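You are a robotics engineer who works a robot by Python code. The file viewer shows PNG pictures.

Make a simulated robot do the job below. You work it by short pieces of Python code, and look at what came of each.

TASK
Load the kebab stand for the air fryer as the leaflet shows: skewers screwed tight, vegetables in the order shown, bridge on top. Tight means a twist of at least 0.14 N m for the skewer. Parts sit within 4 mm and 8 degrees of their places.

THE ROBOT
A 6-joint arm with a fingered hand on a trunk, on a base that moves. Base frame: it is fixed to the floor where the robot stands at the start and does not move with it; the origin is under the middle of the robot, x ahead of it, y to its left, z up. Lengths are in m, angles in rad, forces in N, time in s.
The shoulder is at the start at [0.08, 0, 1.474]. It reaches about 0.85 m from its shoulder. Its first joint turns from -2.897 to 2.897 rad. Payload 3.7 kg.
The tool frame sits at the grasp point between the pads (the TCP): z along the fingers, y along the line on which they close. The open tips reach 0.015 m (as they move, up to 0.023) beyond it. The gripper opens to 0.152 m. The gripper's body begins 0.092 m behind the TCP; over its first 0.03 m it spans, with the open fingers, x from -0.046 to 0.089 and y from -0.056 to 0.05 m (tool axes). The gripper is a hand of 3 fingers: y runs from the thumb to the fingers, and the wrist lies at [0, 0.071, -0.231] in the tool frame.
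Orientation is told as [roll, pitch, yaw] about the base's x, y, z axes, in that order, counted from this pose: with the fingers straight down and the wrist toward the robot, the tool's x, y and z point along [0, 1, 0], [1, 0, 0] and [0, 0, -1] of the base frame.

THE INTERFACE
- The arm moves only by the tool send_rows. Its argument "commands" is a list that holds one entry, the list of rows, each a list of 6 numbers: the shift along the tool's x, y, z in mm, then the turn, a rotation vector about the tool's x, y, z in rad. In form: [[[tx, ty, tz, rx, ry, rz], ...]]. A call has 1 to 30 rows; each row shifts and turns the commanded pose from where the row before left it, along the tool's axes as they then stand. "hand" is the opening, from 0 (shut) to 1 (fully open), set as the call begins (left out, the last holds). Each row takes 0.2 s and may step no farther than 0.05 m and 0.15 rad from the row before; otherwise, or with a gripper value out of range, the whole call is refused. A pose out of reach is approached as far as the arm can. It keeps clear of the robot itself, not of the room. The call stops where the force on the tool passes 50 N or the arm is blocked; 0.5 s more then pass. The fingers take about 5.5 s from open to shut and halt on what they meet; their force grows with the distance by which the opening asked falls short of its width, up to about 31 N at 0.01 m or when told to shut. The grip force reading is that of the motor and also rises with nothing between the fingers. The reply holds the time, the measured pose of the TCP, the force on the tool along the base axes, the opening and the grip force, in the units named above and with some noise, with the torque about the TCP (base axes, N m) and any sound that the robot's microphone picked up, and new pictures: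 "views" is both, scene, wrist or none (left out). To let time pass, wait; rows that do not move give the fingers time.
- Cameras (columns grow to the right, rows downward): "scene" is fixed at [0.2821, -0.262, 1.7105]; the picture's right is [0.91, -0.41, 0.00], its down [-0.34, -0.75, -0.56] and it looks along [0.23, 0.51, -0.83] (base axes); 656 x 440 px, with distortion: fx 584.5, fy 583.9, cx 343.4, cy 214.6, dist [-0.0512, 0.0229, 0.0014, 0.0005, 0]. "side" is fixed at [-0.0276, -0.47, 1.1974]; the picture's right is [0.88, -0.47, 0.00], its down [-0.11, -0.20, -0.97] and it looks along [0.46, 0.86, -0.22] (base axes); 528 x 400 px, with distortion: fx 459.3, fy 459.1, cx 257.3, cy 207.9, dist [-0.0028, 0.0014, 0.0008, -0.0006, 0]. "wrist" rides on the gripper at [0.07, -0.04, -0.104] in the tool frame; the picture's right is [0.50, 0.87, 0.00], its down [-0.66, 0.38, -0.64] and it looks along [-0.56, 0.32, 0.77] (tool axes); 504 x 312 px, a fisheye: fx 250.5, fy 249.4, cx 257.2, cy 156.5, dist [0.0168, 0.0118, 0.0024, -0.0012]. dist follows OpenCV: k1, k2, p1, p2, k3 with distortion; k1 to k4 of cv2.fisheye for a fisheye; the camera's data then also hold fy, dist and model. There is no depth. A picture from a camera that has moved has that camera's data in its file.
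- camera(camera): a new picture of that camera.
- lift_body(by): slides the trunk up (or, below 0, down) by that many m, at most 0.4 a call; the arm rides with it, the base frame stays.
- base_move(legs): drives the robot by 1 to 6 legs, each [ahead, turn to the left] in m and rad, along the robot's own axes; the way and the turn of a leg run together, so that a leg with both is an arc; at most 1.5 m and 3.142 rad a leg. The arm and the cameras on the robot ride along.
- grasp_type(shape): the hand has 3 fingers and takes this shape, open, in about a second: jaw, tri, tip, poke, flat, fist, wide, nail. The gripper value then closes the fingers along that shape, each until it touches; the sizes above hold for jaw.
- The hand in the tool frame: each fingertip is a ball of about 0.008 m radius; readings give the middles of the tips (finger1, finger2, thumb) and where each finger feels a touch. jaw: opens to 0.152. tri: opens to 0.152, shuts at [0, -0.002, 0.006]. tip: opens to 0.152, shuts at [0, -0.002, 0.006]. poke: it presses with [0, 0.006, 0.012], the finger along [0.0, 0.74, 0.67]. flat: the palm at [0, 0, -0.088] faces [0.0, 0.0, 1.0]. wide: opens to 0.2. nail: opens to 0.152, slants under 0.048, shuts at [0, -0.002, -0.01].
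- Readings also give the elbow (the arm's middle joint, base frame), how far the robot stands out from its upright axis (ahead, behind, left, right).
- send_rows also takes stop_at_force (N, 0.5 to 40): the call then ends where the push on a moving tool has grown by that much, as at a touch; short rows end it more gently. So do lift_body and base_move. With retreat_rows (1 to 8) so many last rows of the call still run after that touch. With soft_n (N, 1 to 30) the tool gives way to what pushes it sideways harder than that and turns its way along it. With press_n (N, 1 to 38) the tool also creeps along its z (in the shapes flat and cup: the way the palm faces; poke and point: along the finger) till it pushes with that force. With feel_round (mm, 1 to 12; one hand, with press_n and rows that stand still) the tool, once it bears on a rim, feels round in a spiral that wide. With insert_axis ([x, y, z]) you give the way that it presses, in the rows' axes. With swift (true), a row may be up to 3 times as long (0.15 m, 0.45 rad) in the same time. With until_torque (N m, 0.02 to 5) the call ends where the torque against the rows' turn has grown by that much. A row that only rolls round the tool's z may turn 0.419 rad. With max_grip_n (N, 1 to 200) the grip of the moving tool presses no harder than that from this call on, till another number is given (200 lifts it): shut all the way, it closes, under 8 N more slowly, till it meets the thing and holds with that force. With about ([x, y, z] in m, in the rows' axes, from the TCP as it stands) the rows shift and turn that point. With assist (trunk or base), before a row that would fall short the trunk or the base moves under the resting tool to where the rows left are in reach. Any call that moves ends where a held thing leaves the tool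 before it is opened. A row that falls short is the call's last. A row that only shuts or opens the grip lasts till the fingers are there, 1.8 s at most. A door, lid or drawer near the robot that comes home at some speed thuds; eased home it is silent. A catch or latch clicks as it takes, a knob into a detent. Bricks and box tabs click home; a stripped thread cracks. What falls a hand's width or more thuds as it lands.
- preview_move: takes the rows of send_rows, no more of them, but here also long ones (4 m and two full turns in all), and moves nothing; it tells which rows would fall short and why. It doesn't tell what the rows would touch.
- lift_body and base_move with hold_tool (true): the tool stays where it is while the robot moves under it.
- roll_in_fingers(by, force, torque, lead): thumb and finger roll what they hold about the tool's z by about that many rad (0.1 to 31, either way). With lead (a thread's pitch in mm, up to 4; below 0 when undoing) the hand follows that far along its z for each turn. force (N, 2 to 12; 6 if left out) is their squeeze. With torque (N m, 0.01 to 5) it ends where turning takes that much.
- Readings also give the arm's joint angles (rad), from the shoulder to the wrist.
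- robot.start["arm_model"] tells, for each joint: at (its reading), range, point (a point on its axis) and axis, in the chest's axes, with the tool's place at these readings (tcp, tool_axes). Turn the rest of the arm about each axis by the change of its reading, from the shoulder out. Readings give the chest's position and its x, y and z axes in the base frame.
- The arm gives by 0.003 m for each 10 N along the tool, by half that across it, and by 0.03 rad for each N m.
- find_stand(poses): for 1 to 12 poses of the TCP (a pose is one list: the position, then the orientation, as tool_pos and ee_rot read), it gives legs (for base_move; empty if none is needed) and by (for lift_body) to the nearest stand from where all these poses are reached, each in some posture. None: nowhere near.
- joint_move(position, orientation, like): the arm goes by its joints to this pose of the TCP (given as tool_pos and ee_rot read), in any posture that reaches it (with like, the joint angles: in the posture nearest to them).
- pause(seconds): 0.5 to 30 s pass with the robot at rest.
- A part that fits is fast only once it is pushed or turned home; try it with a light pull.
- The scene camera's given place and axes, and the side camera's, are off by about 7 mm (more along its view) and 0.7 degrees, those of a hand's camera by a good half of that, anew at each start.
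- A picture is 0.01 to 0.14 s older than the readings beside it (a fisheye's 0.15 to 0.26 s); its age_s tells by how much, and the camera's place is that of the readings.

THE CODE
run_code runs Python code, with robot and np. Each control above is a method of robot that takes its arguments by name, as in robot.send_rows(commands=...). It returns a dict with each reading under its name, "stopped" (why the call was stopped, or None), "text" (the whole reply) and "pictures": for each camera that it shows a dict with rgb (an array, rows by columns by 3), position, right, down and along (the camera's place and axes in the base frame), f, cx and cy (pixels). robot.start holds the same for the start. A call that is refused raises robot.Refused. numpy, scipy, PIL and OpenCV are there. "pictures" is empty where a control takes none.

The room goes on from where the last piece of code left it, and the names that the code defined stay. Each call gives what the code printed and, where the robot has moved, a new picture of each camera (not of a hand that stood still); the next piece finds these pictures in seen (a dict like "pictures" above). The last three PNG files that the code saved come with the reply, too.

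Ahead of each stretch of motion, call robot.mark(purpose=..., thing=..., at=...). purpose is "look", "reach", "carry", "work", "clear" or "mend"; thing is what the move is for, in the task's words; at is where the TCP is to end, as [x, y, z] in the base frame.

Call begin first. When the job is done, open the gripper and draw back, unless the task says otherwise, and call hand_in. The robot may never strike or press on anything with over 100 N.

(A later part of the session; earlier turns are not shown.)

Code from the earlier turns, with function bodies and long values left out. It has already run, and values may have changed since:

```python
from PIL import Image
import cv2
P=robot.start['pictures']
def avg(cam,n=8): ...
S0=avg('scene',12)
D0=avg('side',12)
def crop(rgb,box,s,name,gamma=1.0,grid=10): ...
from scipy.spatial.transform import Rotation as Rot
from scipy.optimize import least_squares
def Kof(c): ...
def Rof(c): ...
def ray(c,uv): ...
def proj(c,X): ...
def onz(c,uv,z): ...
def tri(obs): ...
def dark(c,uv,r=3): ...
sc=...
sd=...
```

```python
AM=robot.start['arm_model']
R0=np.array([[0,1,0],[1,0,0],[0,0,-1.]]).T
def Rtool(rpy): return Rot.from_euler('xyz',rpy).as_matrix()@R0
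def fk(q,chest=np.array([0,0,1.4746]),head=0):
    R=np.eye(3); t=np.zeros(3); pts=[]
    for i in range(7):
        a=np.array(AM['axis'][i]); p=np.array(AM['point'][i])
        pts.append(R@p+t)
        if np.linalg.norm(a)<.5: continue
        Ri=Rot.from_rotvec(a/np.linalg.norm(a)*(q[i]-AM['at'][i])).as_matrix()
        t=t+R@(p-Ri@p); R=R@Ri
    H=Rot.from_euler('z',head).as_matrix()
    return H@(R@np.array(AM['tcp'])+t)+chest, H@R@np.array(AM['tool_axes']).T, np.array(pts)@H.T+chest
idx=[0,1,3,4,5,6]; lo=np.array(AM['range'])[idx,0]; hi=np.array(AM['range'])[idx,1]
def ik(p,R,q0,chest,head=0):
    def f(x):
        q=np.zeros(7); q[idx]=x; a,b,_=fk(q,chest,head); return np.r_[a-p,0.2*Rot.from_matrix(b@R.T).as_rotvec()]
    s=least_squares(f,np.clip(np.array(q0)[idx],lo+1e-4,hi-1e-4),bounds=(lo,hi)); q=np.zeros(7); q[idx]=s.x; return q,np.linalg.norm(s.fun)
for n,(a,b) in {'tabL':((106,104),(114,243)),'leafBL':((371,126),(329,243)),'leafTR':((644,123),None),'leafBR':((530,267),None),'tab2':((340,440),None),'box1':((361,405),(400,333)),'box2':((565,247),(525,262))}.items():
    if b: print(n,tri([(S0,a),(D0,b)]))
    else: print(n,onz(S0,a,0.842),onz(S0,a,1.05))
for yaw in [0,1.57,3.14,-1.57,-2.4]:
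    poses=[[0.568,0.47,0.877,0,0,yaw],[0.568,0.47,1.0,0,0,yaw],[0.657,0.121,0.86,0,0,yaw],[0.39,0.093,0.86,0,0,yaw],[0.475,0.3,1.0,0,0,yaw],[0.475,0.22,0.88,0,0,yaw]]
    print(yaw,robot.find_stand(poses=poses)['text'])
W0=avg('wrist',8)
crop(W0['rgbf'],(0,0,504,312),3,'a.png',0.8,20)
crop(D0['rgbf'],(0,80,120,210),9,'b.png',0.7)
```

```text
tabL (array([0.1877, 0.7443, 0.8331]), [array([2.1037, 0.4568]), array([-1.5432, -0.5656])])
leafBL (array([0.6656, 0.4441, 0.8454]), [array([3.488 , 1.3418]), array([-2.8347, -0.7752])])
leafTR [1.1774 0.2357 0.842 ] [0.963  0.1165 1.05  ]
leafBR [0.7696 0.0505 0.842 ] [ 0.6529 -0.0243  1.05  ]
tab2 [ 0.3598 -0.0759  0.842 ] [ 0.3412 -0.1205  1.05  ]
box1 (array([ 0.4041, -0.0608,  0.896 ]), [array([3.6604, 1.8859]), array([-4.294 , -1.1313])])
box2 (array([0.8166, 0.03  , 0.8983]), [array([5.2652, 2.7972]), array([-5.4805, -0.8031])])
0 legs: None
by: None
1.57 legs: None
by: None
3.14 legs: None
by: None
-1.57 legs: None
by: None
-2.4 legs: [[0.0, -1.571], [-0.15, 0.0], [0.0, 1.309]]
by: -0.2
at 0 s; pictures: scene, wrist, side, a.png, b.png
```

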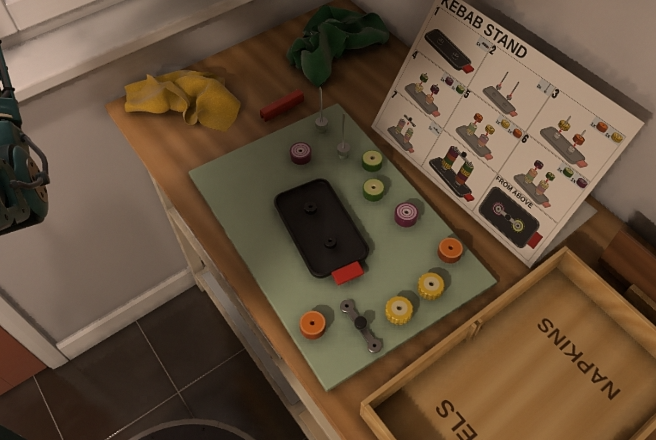

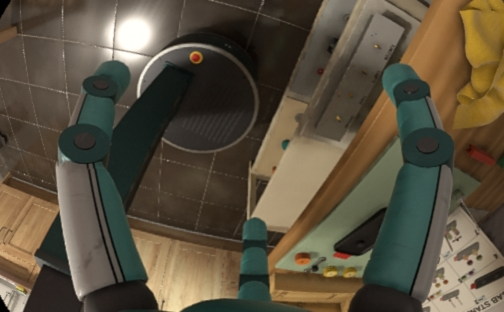

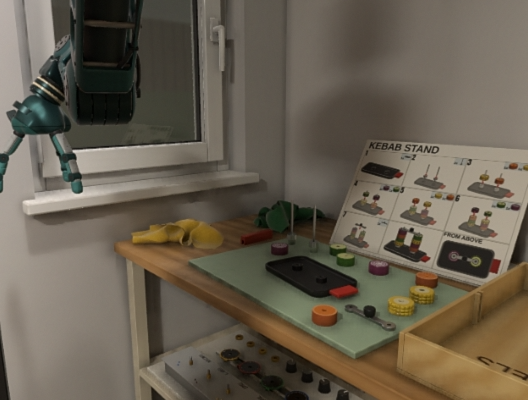

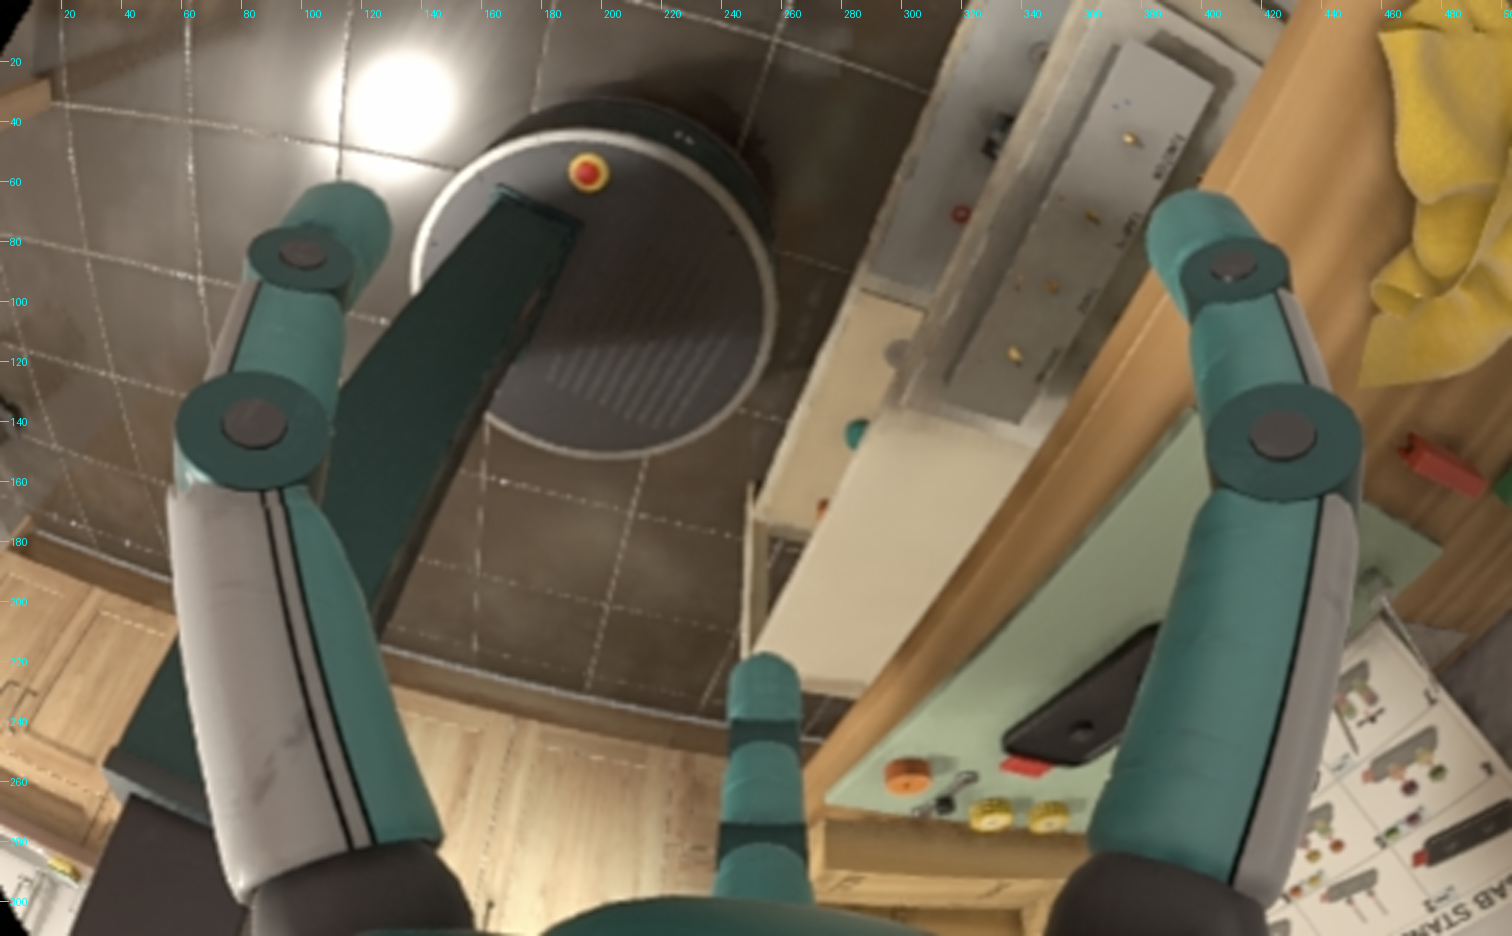

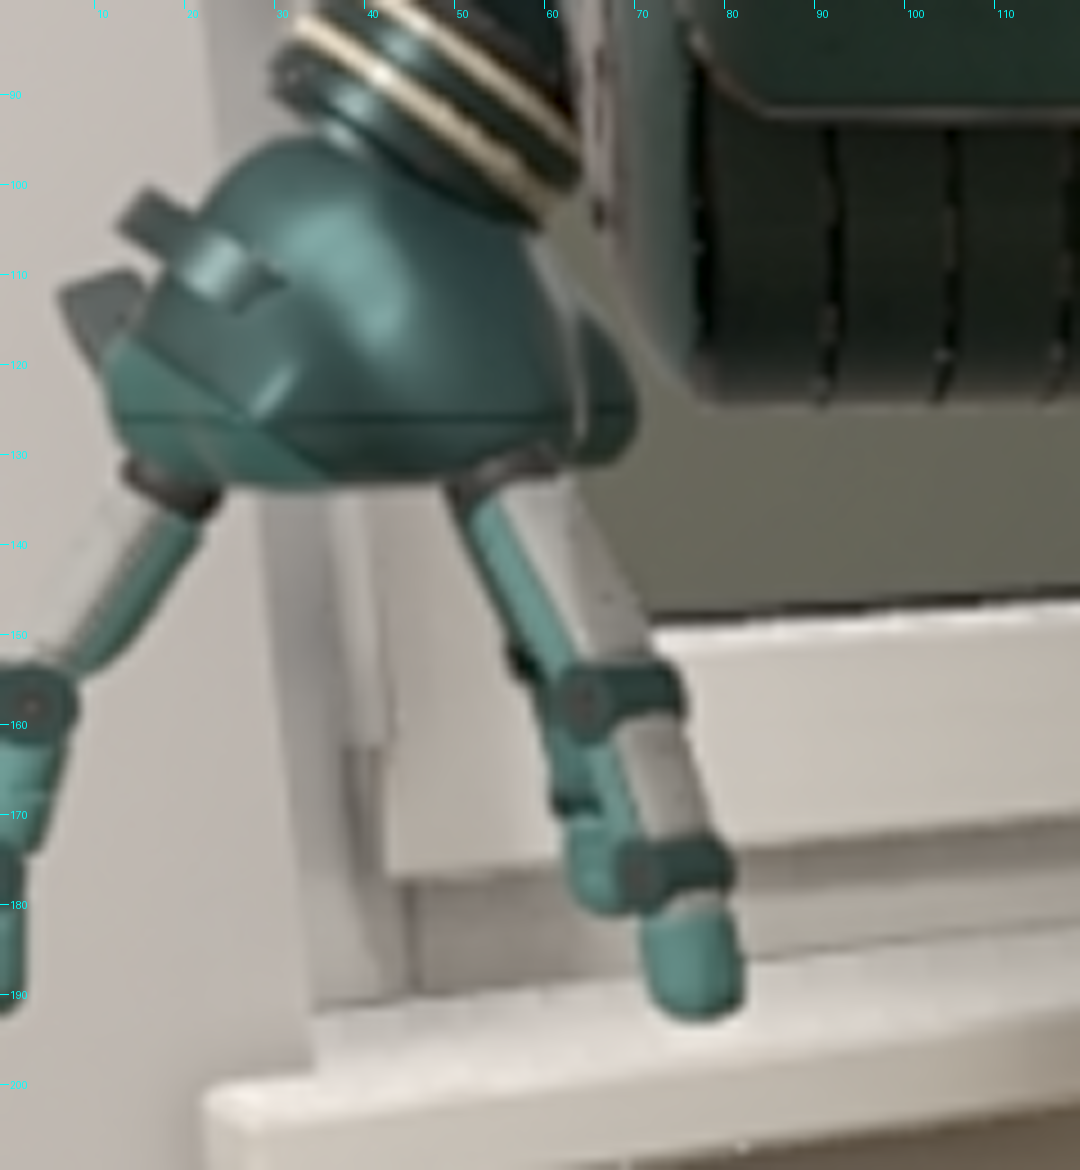

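```python
PT={k:tri([(S0,sc[k]),(D0,sd[k])])[0] for k in sd}
print('leafTL',tri([(S0,(446,-12)),(D0,(367.5,139.5))]), 'corner1',tri([(S0,(497,46)),(D0,(412,154))]))
print('sill',tri([(S0,(0,118)),(D0,(60,208))]))
def stand(legs):
    x=y=h=0
    for d,a in legs:
        for i in range(50):
            h+=a/100; x+=d/50*np.cos(h); y+=d/50*np.sin(h); h+=a/100
    return x,y,h
for legs,dz in [([[0.04,0.7]],-0.19),([[0,1.0],[0.055,0]],-0.17),([[0,1.4],[0.075,-0.5]],-0.15)]:
    x,y,h=stand(legs); ch=np.array([x,y,1.4746+dz]); print(legs,dz,np.round([x,y,h,0.979*x+0.205*y],3))
    for k,z,yaw in [('sk1',.882,-2.4),('sk1',1.0,-2.4),('sk2',.882,-2.4),('bossN',.885,-2.3),('bossN',1.02,-2.3),('bossN',.885,-3.5),('bossF',.885,-2.1),('zuA',.868,-2.5),('caB',.868,-2.7),('caA',.868,-2.7),('caA',1.0,-2.7),('br2',.868,-2.7)]:
        p=np.r_[PT[k][:2],z]; q,e=ik(p,Rtool([0,0,yaw]),[h-.4,.7,0,1.4,0,-1.3,0],ch,h)
        print('  ',k,z,yaw,q.round(2),round(e,4),'elbow',fk(q,ch,h)[2][3].round(3))
```

```text
leafTL (array([0.8112, 0.4774, 1.1013]), [array([1.9096, 0.7125]), array([-1.328 , -0.2703])]) corner1 (array([0.8303, 0.3365, 1.0751]), [array([1.4805, 0.566 ]), array([-1.1072, -0.1648])])
sill (array([0.0414, 0.6097, 0.979 ]), [array([11.9247,  2.2543]), array([-8.2012, -3.7014])])
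[[0.04, 0.7]] -0.19 [0.037 0.013 0.7   0.039]
   sk1 0.882 -2.4 [ 0.02  0.89  0.    0.86  0.11 -1.06  3.  ] 0.015 elbow [0.321 0.247 1.098]
   sk1 1.0 -2.4 [ 0.01  1.    0.    1.09  0.09 -1.4   3.  ] 0.0208 elbow [0.335 0.26  1.131]
   sk2 0.882 -2.4 [ 0.12  0.74  0.    1.19  0.11 -1.23  2.98] 0.0 elbow [0.312 0.204 1.055]
   bossN 0.885 -2.3 [ 0.4   0.28  0.    2.02  0.34 -1.67  2.74] 0.0 elbow [0.222 0.103 0.967]
   bossN 1.02 -2.3 [ 0.42  0.54  0.    2.19  0.41 -2.01  2.91] 0.0189 elbow [0.295 0.122 1.009]
   bossN 0.885 -3.5 [ 0.18  0.32  0.    1.96 -0.53 -1.76 -2.5 ] 0.0 elbow [0.22  0.135 0.971]
   bossF 0.885 -2.1 [ 0.23  0.37  0.    1.88  0.35 -1.63  2.71] 0.0 elbow [0.237 0.136 0.979]
   zuA 0.868 -2.5 [ 0.22  0.78  0.    1.05  0.11 -1.14  2.97] 0.0 elbow [0.333 0.188 1.066]
   caB 0.868 -2.7 [ 0.65  0.67  0.    1.27  0.26 -1.29  2.76] 0.0 elbow [0.336 0.077 1.038]
   caA 0.868 -2.7 [ 0.71 -0.05  0.    2.39  0.29 -1.69  2.82] 0.0 elbow [0.116 0.065 0.942]
   caA 1.0 -2.7 [ 0.77  0.21  0.    2.57  0.42 -2.01  2.98] 0.0439 elbow [0.203 0.058 0.958]
   br2 0.868 -2.7 [ 0.93  0.17  0.    2.11  0.41 -1.69  2.65] 0.0 elbow [0.188 0.044 0.954]
[[0, 1.0], [0.055, 0]] -0.17 [0.03  0.046 1.    0.039]
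   sk1 0.882 -2.4 [ 0.39  0.83  0.    0.92  0.1  -1.06  2.99] 0.0 elbow [0.3   0.271 1.101]
   sk1 1.0 -2.4 [ 0.4   0.94  0.    1.16  0.1  -1.4   3.  ] 0.0043 elbow [0.316 0.281 1.13 ]
   sk2 0.882 -2.4 [ 0.53  0.71  0.    1.16  0.19 -1.2   2.86] 0.0 elbow [0.296 0.226 1.069]
   bossN 0.885 -2.3 [ 0.85  0.29  0.    1.92  0.42 -1.63  2.6 ] 0.0 elbow [0.202 0.133 0.987]
   bossN 1.02 -2.3 [ 0.86  0.54  0.    2.11  0.48 -2.01  2.8 ] 0.0073 elbow [0.277 0.143 1.03 ]
   bossN 0.885 -3.5 [ 0.63  0.29  0.    1.92 -0.44 -1.64 -2.58] 0.0 elbow [0.196 0.161 0.988]
   bossF 0.885 -2.1 [ 0.67  0.35  0.    1.82  0.43 -1.6   2.57] 0.0 elbow [0.216 0.162 0.996]
   zuA 0.868 -2.5 [ 0.62  0.78  0.    0.97  0.19 -1.07  2.85] 0.0 elbow [0.32  0.212 1.087]
   caB 0.868 -2.7 [ 1.04  0.74  0.    1.04  0.33 -1.17  2.62] 0.0 elbow [0.33  0.102 1.077]
   caA 0.868 -2.7 [ 1.2  -0.    0.    2.25  0.39 -1.64  2.66] 0.0 elbow [0.106 0.107 0.963]
   caA 1.0 -2.7 [ 1.22  0.23  0.    2.51  0.48 -2.01  2.86] 0.0254 elbow [0.182 0.089 0.98 ]
   br2 0.868 -2.7 [ 1.35  0.24  0.    1.93  0.47 -1.62  2.51] 0.0 elbow [0.181 0.074 0.981]
[[0, 1.4], [0.075, -0.5]] -0.15 [0.03  0.068 0.9   0.044]
   sk1 0.882 -2.4 [ 0.31  0.76  0.    0.99  0.11 -1.06  2.97] 0.0 elbow [0.297 0.275 1.101]
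   sk1 1.0 -2.4 [ 0.31  0.86  0.    1.25  0.1  -1.41  3.  ] 0.0014 elbow [0.314 0.286 1.128]
   sk2 0.882 -2.4 [ 0.45  0.65  0.    1.2   0.2  -1.18  2.83] 0.0 elbow [0.292 0.232 1.074]
   bossN 0.885 -2.3 [ 0.79  0.24  0.    1.91  0.45 -1.59  2.55] 0.0 elbow [0.194 0.142 1.001]
   bossN 1.02 -2.3 [ 0.8   0.49  0.    2.13  0.5  -2.01  2.76] 0.0016 elbow [0.27 0.15 1.04]
   bossN 0.885 -3.5 [ 0.57  0.23  0.    1.92 -0.42 -1.58 -2.58] 0.0 elbow [0.187 0.167 1.001]
   bossF 0.885 -2.1 [ 0.61  0.3   0.    1.83  0.45 -1.57  2.52] 0.0 elbow [0.208 0.169 1.008]
   zuA 0.868 -2.5 [ 0.55  0.72  0.    1.    0.21 -1.06  2.82] 0.0 elbow [0.317 0.218 1.092]
   caB 0.868 -2.7 [ 0.98  0.71  0.    1.02  0.36 -1.13  2.57] 0.0 elbow [0.33  0.111 1.09 ]
   caA 0.868 -2.7 [ 1.16 -0.04  0.    2.2   0.43 -1.59  2.57] 0.0 elbow [0.1   0.125 0.982]
   caA 1.0 -2.7 [ 1.18  0.2   0.    2.49  0.5  -2.01  2.81] 0.0157 elbow [0.178 0.102 0.997]
   br2 0.868 -2.7 [ 1.3   0.21  0.    1.88  0.5  -1.58  2.44] 0.0 elbow [0.178 0.089 0.999]
at 0 s; pictures: none, as the robot has not moved
```

```python
def evalst(x,y,h,dz,yaw,verbose=False):
    ch=np.array([x,y,1.4746+dz]); worst=[]
    for k,z,dy in [('sk1',.882,0),('sk1',1.0,0),('bossN',1.01,0),('bossN',.885,0),('bossF',.885,0),('zuA',.868,0),('caB',.868,0),('caA',.868,0),('caA',.93,0)]:
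        p=np.r_[PT[k][:2],z]; q,e=ik(p,Rtool([0,0,yaw+dy]),[h-.4,.7,0,1.4,0.4,-1.3,2.4],ch,h)
        worst.append([q[3],q[5],q[6],e])
        if verbose: print('  ',k,z,q.round(2),round(e,4),'elbow',fk(q,ch,h)[2][3].round(3))
    w=np.array(worst); return np.array([w[:,0].min(),w[:,0].max(),w[:,1].min(),w[:,2].max(),w[:,3].max()])
for legs in [[[0,1.0],[0.055,0]],[[0,1.6],[0.09,-0.6]],[[0,1.5],[0.13,0],[0,-1.0]]]:
    x,y,h=stand(legs); print(legs,np.round([x,y,h,0.979*x+0.205*y],3))
    for dz in [-.1,-.13,-.16]:
        for yaw in [-1.8,-2.0,-2.2]:
            print('  ',dz,yaw,evalst(x,y,h,dz,yaw).round(3))
```

```text
[[0, 1.0], [0.055, 0]] [0.03  0.046 1.    0.039]
   -0.1 -1.8 [ 0.235  2.049 -2.007  2.339  0.018]
   -0.1 -2.0 [ 0.235  2.088 -1.945  2.558  0.01 ]
   -0.1 -2.2 [ 0.235  2.135 -1.839  2.781  0.002]
   -0.13 -1.8 [ 0.235  2.136 -2.007  2.383  0.024]
   -0.13 -2.0 [ 0.235  2.162 -2.007  2.591  0.004]
   -0.13 -2.2 [ 0.604  2.205 -1.932  2.802  0.   ]
   -0.16 -1.8 [ 0.235  2.216 -2.007  2.443  0.039]
   -0.16 -2.0 [ 0.6    2.239 -2.007  2.62   0.02 ]
   -0.16 -2.2 [ 0.778  2.27  -2.007  2.821  0.003]
[[0, 1.6], [0.09, -0.6]] [0.024 0.085 1.    0.041]
   -0.1 -1.8 [ 0.235  1.994 -2.007  2.315  0.025]
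   -0.1 -2.0 [ 0.235  2.021 -1.997  2.522  0.017]
   -0.1 -2.2 [ 0.235  2.071 -1.891  2.733  0.009]
   -0.13 -1.8 [ 0.235  2.083 -2.007  2.358  0.034]
   -0.13 -2.0 [ 0.235  2.105 -2.007  2.556  0.014]
   -0.13 -2.2 [ 0.285  2.14  -1.977  2.757  0.   ]
   -0.16 -1.8 [ 0.235  2.163 -2.007  2.397  0.049]
   -0.16 -2.0 [ 0.235  2.182 -2.007  2.587  0.029]
   -0.16 -2.2 [ 0.632  2.21  -2.007  2.778  0.01 ]
[[0, 1.5], [0.13, 0], [0, -1.0]] [0.009 0.13  0.5   0.036]
   -0.1 -1.8 [ 0.235  2.024 -2.007  2.34   0.027]
   -0.1 -2.0 [ 0.235  2.046 -2.007  2.537  0.011]
   -0.1 -2.2 [ 0.235  2.089 -1.928  2.739  0.003]
   -0.13 -1.8 [ 0.235  2.115 -2.007  2.382  0.042]
   -0.13 -2.0 [ 0.235  2.133 -2.007  2.571  0.021]
   -0.13 -2.2 [ 0.58   2.159 -2.007  2.763  0.001]
   -0.16 -1.8 [ 0.235  2.196 -2.007  2.42   0.056]
   -0.16 -2.0 [ 0.566  2.212 -2.007  2.602  0.036]
   -0.16 -2.2 [ 0.762  2.237 -2.007  2.784  0.017]
at 0 s; pictures: none, as the robot has not moved
```

```python
for uv in [(275,250),(340,165),(400,58),(425,18)]:
    X=onz(W0,uv,0.84); print(X, 0.979*X[0]+0.205*X[1])
r=robot.camera(camera='wrist'); print(r.keys())
print(np.array([robot.camera(camera='wrist')['pictures']['wrist']['position'] for _ in range(4)]))
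LAST=robot.start
def pose(): return np.array(LAST['tool_pos'],float), Rtool(LAST['ee_rot'])
def show(r,keys=('clock','stopped','tool_pos','ee_rot','wrist_force','ft_torque','grip_width','grasp_force','fingertips')):
    print('; '.join(f"{k}={r.get(k)}" for k in keys)); 
    ex=[l for l in r['text'].split('\n') if l.split(':')[0] not in robot.start.keys()]
    if ex: print('   ',ex)
def path(pts,R1,step=0.03,rstep=0.12,blend=0.03,p0=None,Ra=None,ease=True):
    if p0 is None: p0,Ra=pose()
    P=[p0]+[np.array(p,float) for p in pts]
    C=[P[0]]
    for i in range(1,len(P)-1):
        a=P[i-1]-P[i]; b=P[i+1]-P[i]; la=np.linalg.norm(a); lb=np.linalg.norm(b)
        bl=blend[i-1] if hasattr(blend,'__len__') else blend
        A=P[i]+a/la*min(bl,la*.5); B=P[i]+b/lb*min(bl,lb*.5)
        for t in np.linspace(0,1,12): C.append((1-t)**2*A+2*t*(1-t)*P[i]+t*t*B)
    C.append(P[-1]); C=np.array(C); s=np.r_[0,np.cumsum(np.linalg.norm(np.diff(C,axis=0),axis=1))]
    rv=Rot.from_matrix(Ra.T@R1).as_rotvec()
    need=max(s[-1]/step,np.linalg.norm(rv)/rstep)
    n=1
    while True:
        i=np.arange(n); w=np.minimum(1,np.minimum((i+1)/2.5,(n-i)/3.)) if ease else np.ones(n)
        if w.sum()>=need: break
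        n+=1
    u=np.cumsum(w)/w.sum(); rows=[]; pp=p0; Rp=Ra
    for t in u:
        p=np.array([np.interp(t*s[-1],s,C[:,j]) for j in range(3)]); R=Ra@Rot.from_rotvec(rv*t).as_matrix()
        rows.append([*(Rp.T@(p-pp)*1000),*Rot.from_matrix(Rp.T@R).as_rotvec()]); pp=p; Rp=R
    return [[float(v) for v in r] for r in rows]
def do(fn,**kw):
    global LAST
    r=fn(**kw); LAST=r; show(r); return r
def go(pts,yaw,step=0.03,rstep=0.12,blend=0.03,ease=True,tail=0,**kw):
    R1=pose()[1] if yaw is None else (Rtool([0,0,yaw]) if np.isscalar(yaw) else yaw)
    rows=path(pts,R1,step,rstep,blend,ease=ease)+[[0.]*6]*tail
    return do(robot.send_rows,commands=[rows],**kw)
rows=path([[0.47,0.37,1.05]],Rtool([0,0,-2.0]))
print(len(rows)); print(robot.preview_move(commands=[rows])['text'])
q=AM['at']
for t in np.linspace(0,1,8):
    q,e=ik(np.array([0.0212,0.4785,1.056])*(1-t)+t*np.array([.47,.37,1.05]),Rtool([0,0,-2.0*t]),q,np.array([0,0,1.4746])); print(q.round(2),round(e,4))
for h in [0.3,0.6,0.95]:
    q,e=ik(np.array([.47,.37,1.05]),Rtool([0,0,-2.0]),q,np.array([0,0,1.4746]),h); print(q.round(2),round(e,4))
for dz in [0,-.07,-.14]:
    q,e=ik(np.array([.47,.37,1.05]),Rtool([0,0,-2.0]),q,np.array([0.031,0.043,1.4746+dz]),h); print(q.round(2),round(e,4))
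```

```text
[0.3129 0.0651 0.84  ] 0.3196557836624608
[0.2508 0.3738 0.84  ] 0.322136646341129
[0.1971 0.5754 0.84  ] 0.3109638361100449
[0.1878 0.644  0.84  ] 0.3159262815980018
dict_keys(['stopped', 'text', 'taken', 'pictures'])
[[-0.0197  0.549   1.1577]
 [-0.0197  0.549   1.1577]
 [-0.0197  0.549   1.1577]
 [-0.0197  0.549   1.1577]]
19
every row is in reach
fingertips at the last pose, as now bent (base frame): [[0.518, 0.301, 1.045], [0.386, 0.362, 1.045], [0.505, 0.446, 1.045]]
[-1.55  0.61  0.    1.37  0.74 -1.89  1.82] 0.0
[-1.41  0.52  0.    1.53  0.73 -1.86  1.98] 0.0
[-1.27  0.47  0.    1.62  0.69 -1.81  2.1 ] 0.0
[-1.13  0.44  0.    1.67  0.64 -1.74  2.22] 0.0
[-1.    0.44  0.    1.67  0.57 -1.66  2.33] 0.0
[-0.88  0.46  0.    1.62  0.49 -1.57  2.44] 0.0
[-0.79  0.51  0.    1.53  0.4  -1.46  2.57] 0.0
[-0.7   0.59  0.    1.39  0.28 -1.33  2.73] 0.0
[-0.36  0.55  0.    1.45  0.31 -1.38  2.7 ] 0.0
[-0.01  0.54  0.    1.48  0.34 -1.4   2.66] 0.0
[ 0.4   0.55  0.    1.45  0.37 -1.41  2.6 ] 0.0
[ 0.45  0.42  0.    1.69  0.4  -1.52  2.6 ] 0.0
[ 0.45  0.52  0.    1.81  0.4  -1.73  2.69] 0.0
[ 0.45  0.65  0.    1.88  0.42 -1.92  2.77] 0.0
at 0 s; pictures: scene, wrist, side
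```

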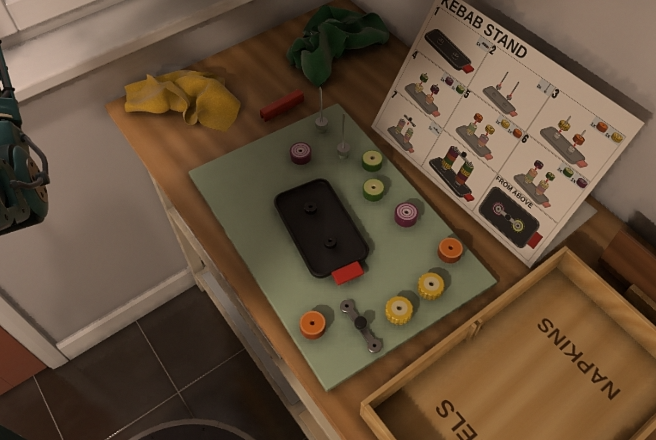

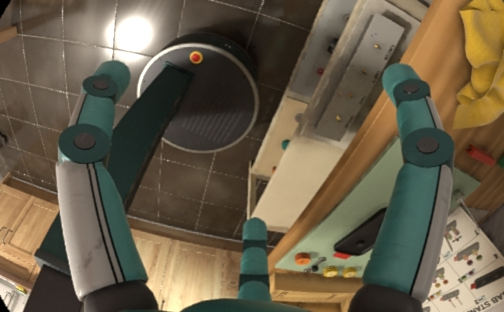

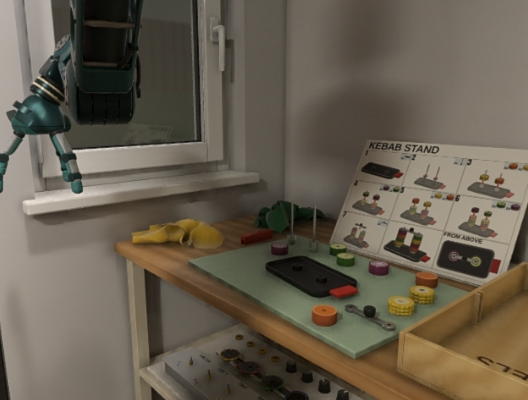

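```python
robot.mark(purpose='reach',thing='first skewer',at=[0.58,0.392,0.882])
do(robot.grasp_type,shape='tip')
r=go([[0.50,0.35,1.04]],-2.1,hand=0.42)
print(r['text'])
VIEWS=[]
def snap(cams=('wrist','scene','side'),n=4):
    robot.camera(camera='wrist')
    d={c:avg(c,n) for c in cams}; d['r']={k:v for k,v in LAST.items() if k!='pictures'}; VIEWS.append(d); return d
VIEWS.append({'wrist':W0,'scene':S0,'side':D0,'r':robot.start})
V=snap()
crop(V['wrist']['rgbf'],(0,0,504,312),3,'a.png',0.8,20)
```

```text
clock=0.9; stopped=None; tool_pos=[0.0212, 0.4785, 1.0559]; ee_rot=[0.001, 0.002, 0.002]; wrist_force=[0.5, 0.0, 0.2]; ft_torque=[0.02, 0.01, 0.02]; grip_width=0.152; grasp_force=0.1; fingertips=[[0.0733, 0.0423, 0.0065], [-0.0738, 0.0422, 0.0069], [0.0004, -0.0843, 0.0057]]
clock=5.3; stopped=None; tool_pos=[0.4989, 0.35, 1.0416]; ee_rot=[0.001, -0.005, -2.102]; wrist_force=[0.2, -0.6, 0.1]; ft_torque=[-0.01, -0.04, 0.04]; grip_width=0.0628; grasp_force=0.1; fingertips=[[0.0336, 0.0193, 0.0059], [-0.0338, 0.0199, 0.0065], [-0.0002, -0.0395, 0.0059]]
    ["joints allow a turn about the tool's z of: [0.175, -1.571]"]
clock: 5.3
tool_pos: [0.4989, 0.35, 1.0416]
ee_rot: [0.001, -0.005, -2.102]
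wrist_force: [0.2, -0.6, 0.1]
ft_torque: [-0.01, -0.04, 0.04]
grip_width: 0.0628
grasp_force: 0.1
shape: tip
fingertips: [[0.0336, 0.0193, 0.0059], [-0.0338, 0.0199, 0.0065], [-0.0002, -0.0395, 0.0059]]
joint angles: [-0.648, 0.607, 0.0, 1.321, 0.257, -1.279, 2.758]
elbow: [0.261, 0.1368, 1.2142]
joints allow a turn about the tool's z of: [0.175, -1.571]
trunk travel left (down, up): [-0.835, 0.005]
robot x, y, heading: [-0.0014, -0.0004, -0.002]
stands out: [0.61, 0.268, 0.423, 0.304]
chest position: [0.001, 0.0003, 1.4746]
chest axes: [[1.0, 0.0, -0.0001], [0.0, 1.0, -0.0002], [0.0001, 0.0002, 1.0]]
at 5 s; pictures: scene, wrist, side, a.png
```

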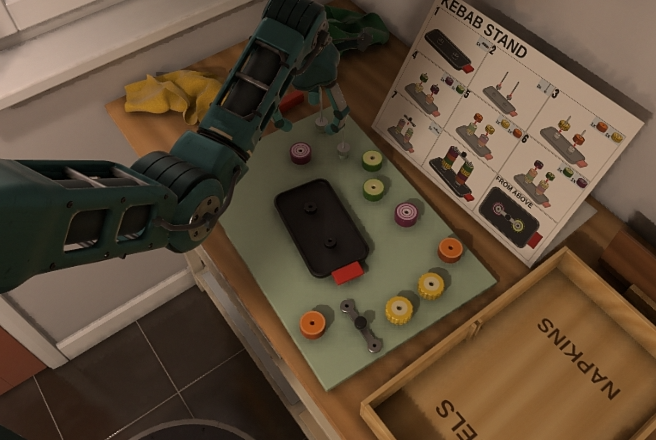

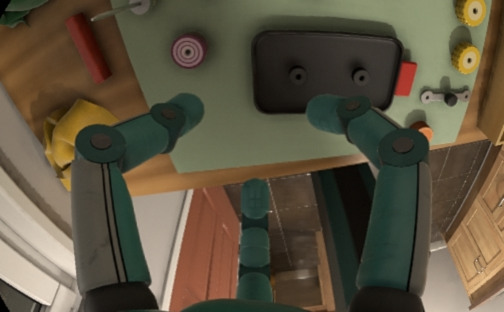

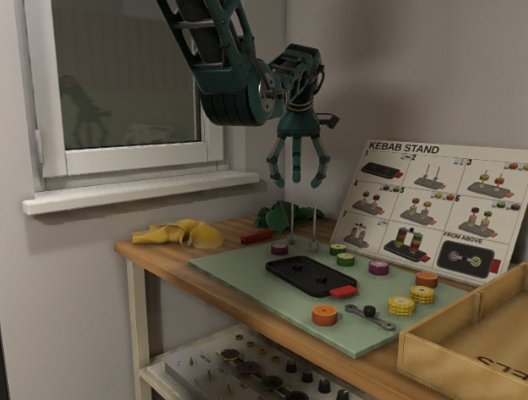

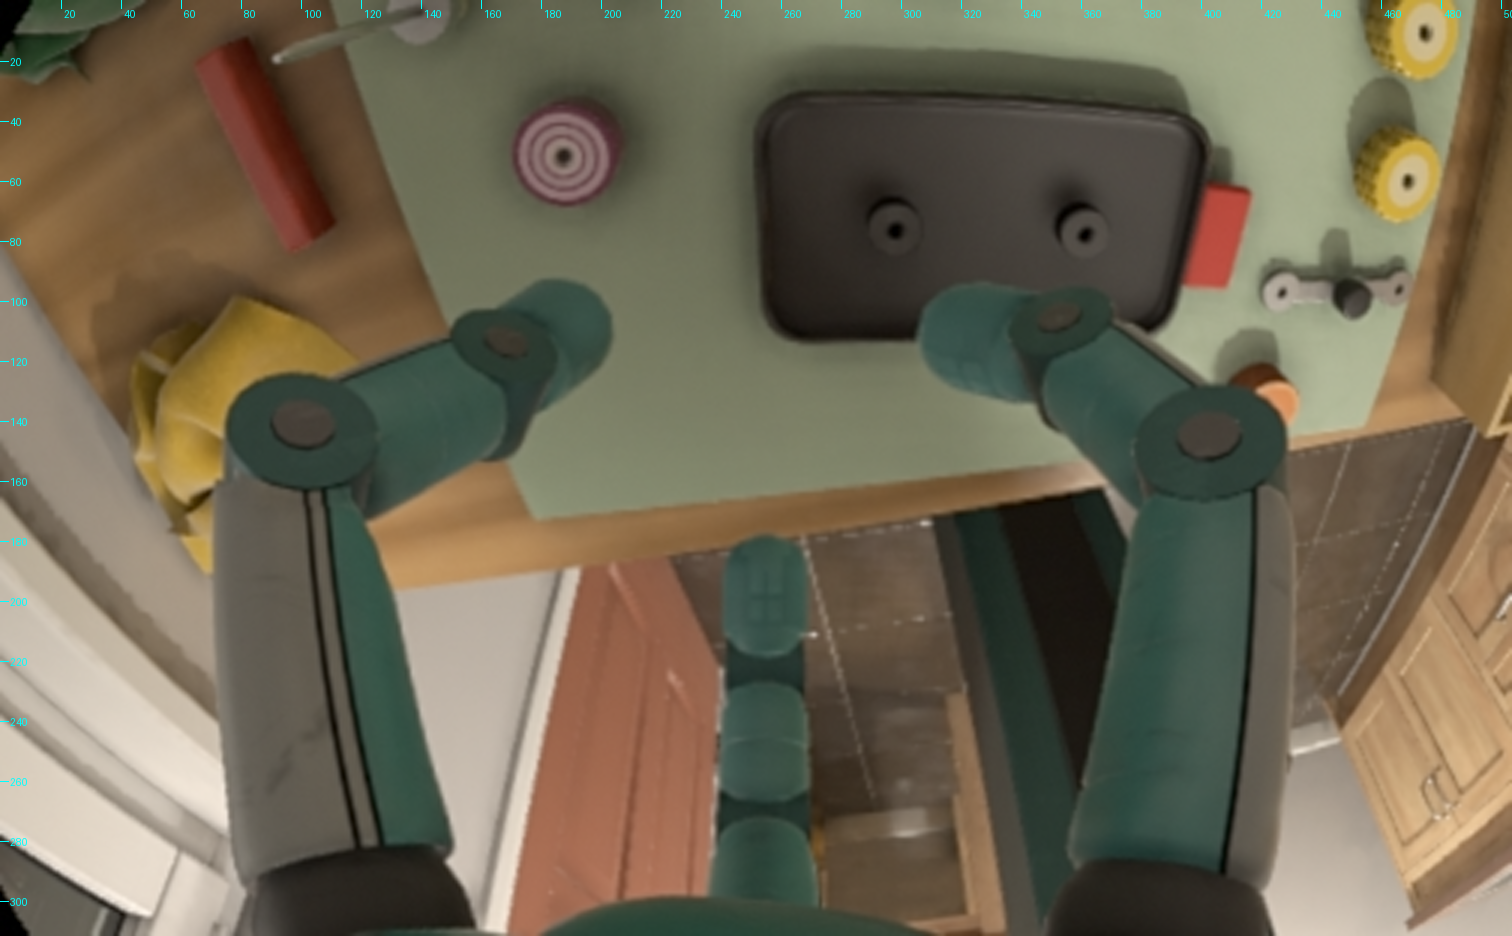

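```python
def tips(r): return np.array(r['tool_pos'])+np.array(r['fingertips'])@Rtool(r['ee_rot']).T
T=tips(LAST)
for c in ['wrist','scene','side']: print(c,proj(V[c],T))
print(proj(W0,tips(robot.start)),proj(D0,tips(robot.start)))
for k in PT: print(k,proj(V['wrist'],PT[k]),proj(W0,PT[k]))
crop(V['side']['rgbf'],(255,100,345,200),11,'a.png',0.7)
crop(V['scene']['rgbf'],(262,70,362,170),11,'b.png',0.6)
crop(W0['rgbf'],(260,200,400,290),9,'c.png',0.8)
```

```text
wrist [[322.0931 111.712 ]
 [257.0857 189.6766]
 [189.428  111.4551]]
scene [[330.2743 127.5786]
 [287.5411 124.6808]
 [314.0705  99.3753]]
side [[308.8435 181.1468]
 [276.6817 181.2973]
 [291.7059 176.7634]]
[[403.3062  77.327 ]
 [257.1905 229.6362]
 [111.0222  78.475 ]] [[ 62.4028 175.3913]
 [ 71.5039 186.8654]
 [ -8.483  185.5912]]
onA [190.8586  51.4513] [434.6602 201.0507]
zuA [253.2356 -57.9737] [431.7466 229.022 ]
zuB [316.5694 -28.9121] [408.6158 240.019 ]
onB [384.311  -45.2925] [393.7561 254.454 ]
caB [457.1201 -52.1191] [375.9765 269.8761]
coB [474.6959   6.4904] [352.7042 273.9331]
coA [469.1594  54.9775] [334.1893 273.0582]
caA [422.8164 133.2004] [306.7299 260.9262]
br1 [427.3585  92.6441] [326.2365 259.4168]
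br2 [466.1384  90.9336] [311.2015 270.8162]
bossF [299.0625  73.3014] [386.8893 227.4092]
bossN [362.4679  74.306 ] [363.5731 244.4234]
sk1 [141.5677   3.2208] [461.7012 198.6642]
sk2 [212.6177 -17.0026] [438.6068 219.0469]
sk1t [92.2589 14.6679] [481.8433 227.0885]
sk2t [190.4034 -17.0405] [454.2694 249.7947]
matF [455.0073 135.4871] [279.6449 266.7347]
matL [179.7532 171.3529] [400.6698 137.6562]
matB [100.437  -37.3521] [481.4382 181.9974]
at 5 s; pictures: a.png, b.png, c.png
```

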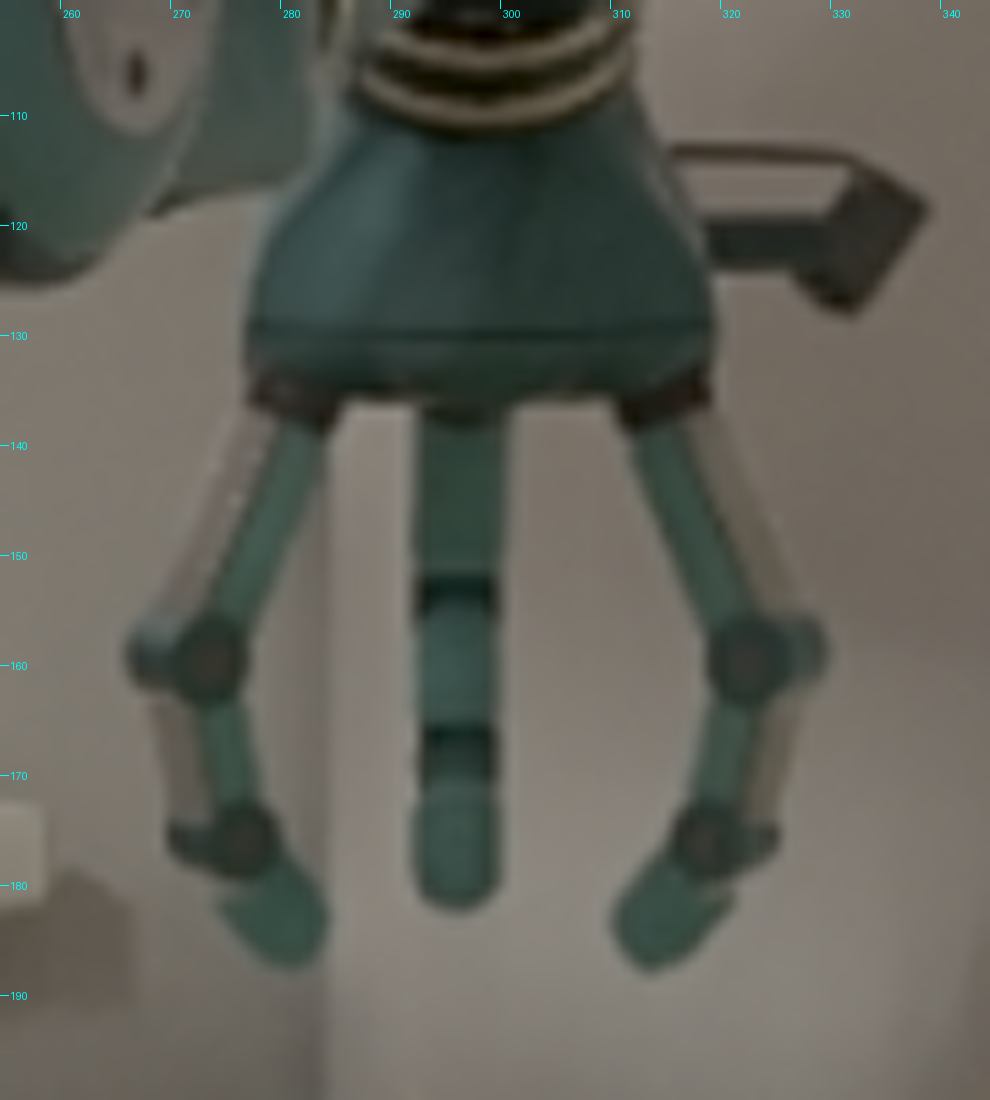

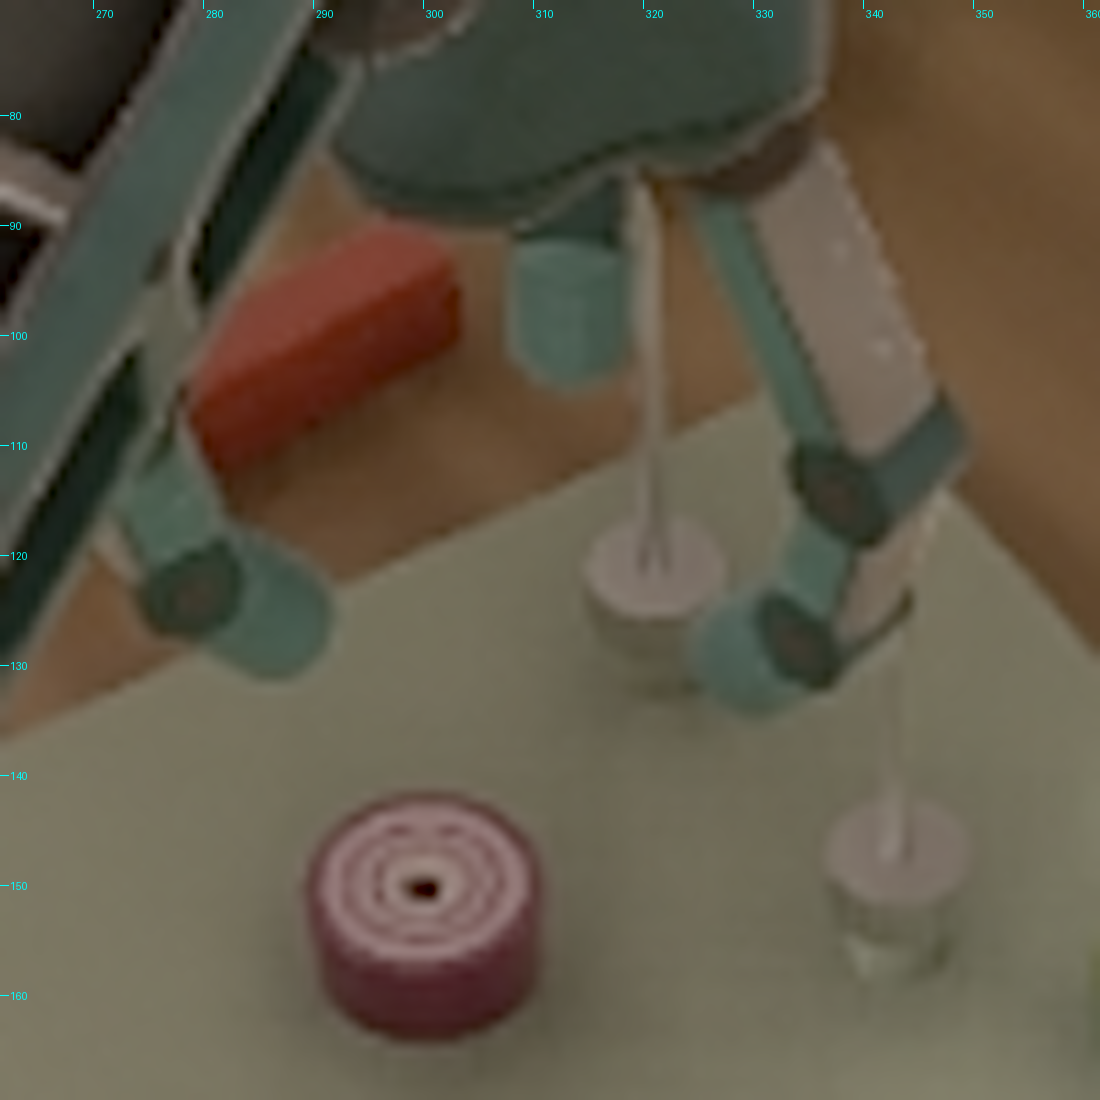

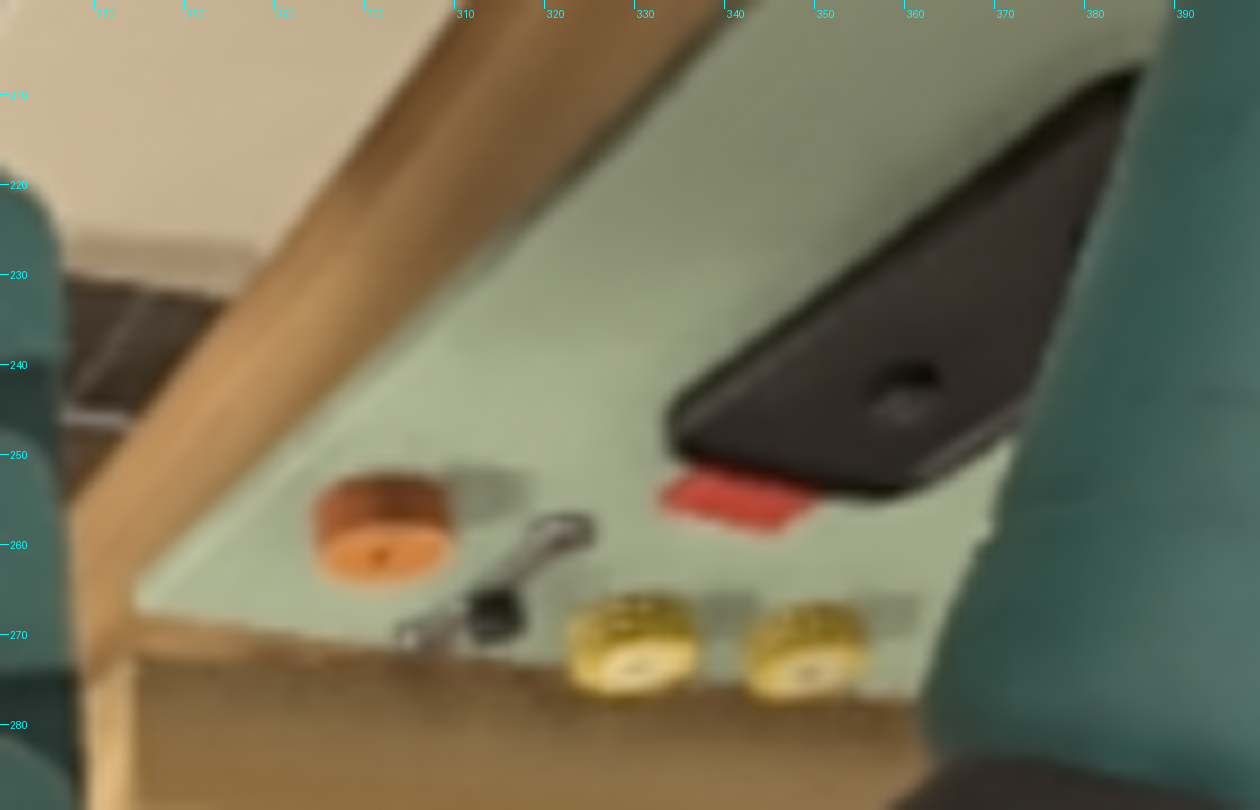

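```python
OBS=[]
def ob(v,c,k,uv,s=0.5): OBS.append((v,c,k,np.array(uv,float),s))
for k in sc: ob(0,'scene',k,sc[k],0.25 if k[:2] not in('sk','ma') else 0.7)
for k in sd: ob(0,'side',k,sd[k],0.35 if k[:2] not in('sk','ma') else 0.7)
for k,uv in {'caA':(301.8,261.2),'coA':(330.2,273.6),'coB':(349.3,274.2),'br1':(322,258.8),'bossN':(359.3,244.2),'matF':(274,267)}.items(): ob(0,'wrist',k,uv,0.6)
W1=VIEWS[1]['wrist']
for k,uv in {'onA':(187.4,51.6),'bossF':(298,76.3),'bossN':(361.2,77.6),'coA':(468.8,60),'coB':(474.7,10.7),'br1':(426.7,96.8),'br2':(466,95.8)}.items():
    u=dark(W1,uv,4.5 if k[0]!='b' or k[1]=='o' else 3); print(k,u); ob(1,'wrist',k,u,0.4)
ob(1,'wrist','sk1t',(90.3,19.7),1); ob(1,'wrist','matL',(177.7,172.7),1); ob(1,'wrist','matF',(455,141),1)
for i,uv in enumerate([(313.9,183.6),(280.6,183.6),(296,178.7)]): ob(1,'side',i,uv,0.5)
for i,uv in enumerate([(329.9,128.9),(286.3,125.9),(313.3,99.8)]): ob(1,'scene',i,uv,0.6)
for i,uv in enumerate([(321.6,110.6),(254.7,190.3),(187.6,109)]): ob(1,'wrist',i,uv,1.2)
ob(0,'side',1,(76.6,188.2),0.7); ob(0,'side',0,(67.3,177.3),0.7); ob(0,'wrist',1,(254.3,228),1.2); ob(0,'wrist',0,(398.5,79.3),1.5); ob(0,'wrist',2,(112.5,76.3),1.5)
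def adj(c,x):
    d=dict(c); R=Rof(c); d['position']=c['position']+R@x[:3]; R=R@Rot.from_rotvec(x[3:]).as_matrix()
    d['right'],d['down'],d['along']=R.T; return d
SAME=[['onA','onB','zuA','zuB','caA','caB','coA','coB'],['bossF','bossN'],['br1','br2'],['sk1','sk2'],['sk1t','sk2t'],['matF','matL','matB']]
VERT=[('sk1','sk1t'),('sk2','sk2t')]
KNOWN=[]
CAL={c:np.zeros(6) for c in ['scene','side','wrist']}
def ba(verbose=True):
    names=sorted({o[2] for o in OBS if isinstance(o[2],str)}); vs=sorted({o[0] for o in OBS})
    def un(x):
        cal={c:x[6*i:6*i+6] for i,c in enumerate(CAL)}; dv={v:x[18+6*i:24+6*i] for i,v in enumerate(vs)}
        o=18+6*len(vs); return cal,dv,{k:x[o+3*i:o+3*i+3] for i,k in enumerate(names)}
    G={}
    for o in OBS: G.setdefault((o[0],o[1]),[]).append(o)
    def f(x,rep=False):
        cal,dv,pt=un(x); res=[]
        for (v,c),L in G.items():
            cam=adj(VIEWS[v][c],cal[c]); r=VIEWS[v]['r']; p=np.array(r['tool_pos']); dR=Rot.from_rotvec(dv[v][3:]).as_matrix()
            T=(tips(r)-p)@dR.T+p+dv[v][:3]
            if c=='wrist':
                cam['position']=dR@(cam['position']-p)+p+dv[v][:3]
                for a in('right','down','along'): cam[a]=dR@cam[a]
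            X=np.array([pt[o[2]] if isinstance(o[2],str) else T[o[2]] for o in L])
            e=np.atleast_2d(proj(cam,X))-np.array([o[3] for o in L]); s=np.array([o[4] for o in L])[:,None]
            if rep:
                for o,ee,ss in zip(L,e,s):
                    if np.abs(ee/ss).max()>2: print('   resid',v,c,o[2],ee)
            res.append((e/s).ravel())
        for c in cal: res.append(cal[c]/(np.array([.005,.005,.008,.009,.009,.009])*(0.55 if c=='wrist' else 1)))
        for v in vs: res.append(dv[v]/np.array([.0005]*3+[.002]*3))
        for g in SAME:
            z=np.array([pt[k][2] for k in g if k in pt]); res.append((z-z.mean())/.0003)
        for a,b in VERT: res.append((pt[a]-pt[b])[:2]/.001)
        for k,X,s in KNOWN: res.append((pt[k]-X)/s)
        return np.concatenate(res)
    x0=np.r_[np.concatenate(list(CAL.values())),np.zeros(6*len(vs)),np.concatenate([PT[k] for k in names])]
    s=least_squares(f,x0,x_scale=0.003,loss='soft_l1',f_scale=2); cal,dv,pt=un(s.x); f(s.x,True)
    sdv=un(np.sqrt(np.diag(np.linalg.inv(s.jac.T@s.jac))))
    CAL.update(cal); PT.update(pt); print('cost',s.cost,len(s.fun)-len(s.x))
    if verbose:
        for c in cal: print(c,cal[c],sdv[0][c])
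        for v in dv: print(v,dv[v])
        for k in pt: print(k,pt[k],sdv[2][k])
ba()
def C(V,c): return adj(V[c],CAL[c])
for uv in [(140,195),(220,184),(300,172),(360,163),(470,143)]:
    X=onz(C(VIEWS[1],'wrist'),uv,PT['matF'][2]-.007); print(X, 0.979*X[0]+0.205*X[1])
```

```text
Traceback (most recent call last):
  File "code10", line 9, in <module>
    u=dark(W1,uv,4.5 if k[0]!='b' or k[1]=='o' else 3); print(k,u); ob(1,'wrist',k,u,0.4)
  File "code3", line 36, in dark
    m=np.hypot(xs-u,ys-v)<=r; p=g[ys,xs]; bg=np.percentile(p[m],70); w=np.clip(bg*0.9-p,0,None)*m
                                ~^^^^^^^
IndexError: arrays used as indices must be of integer (or boolean) type
at 5 s; pictures: none, as the robot has not moved
```

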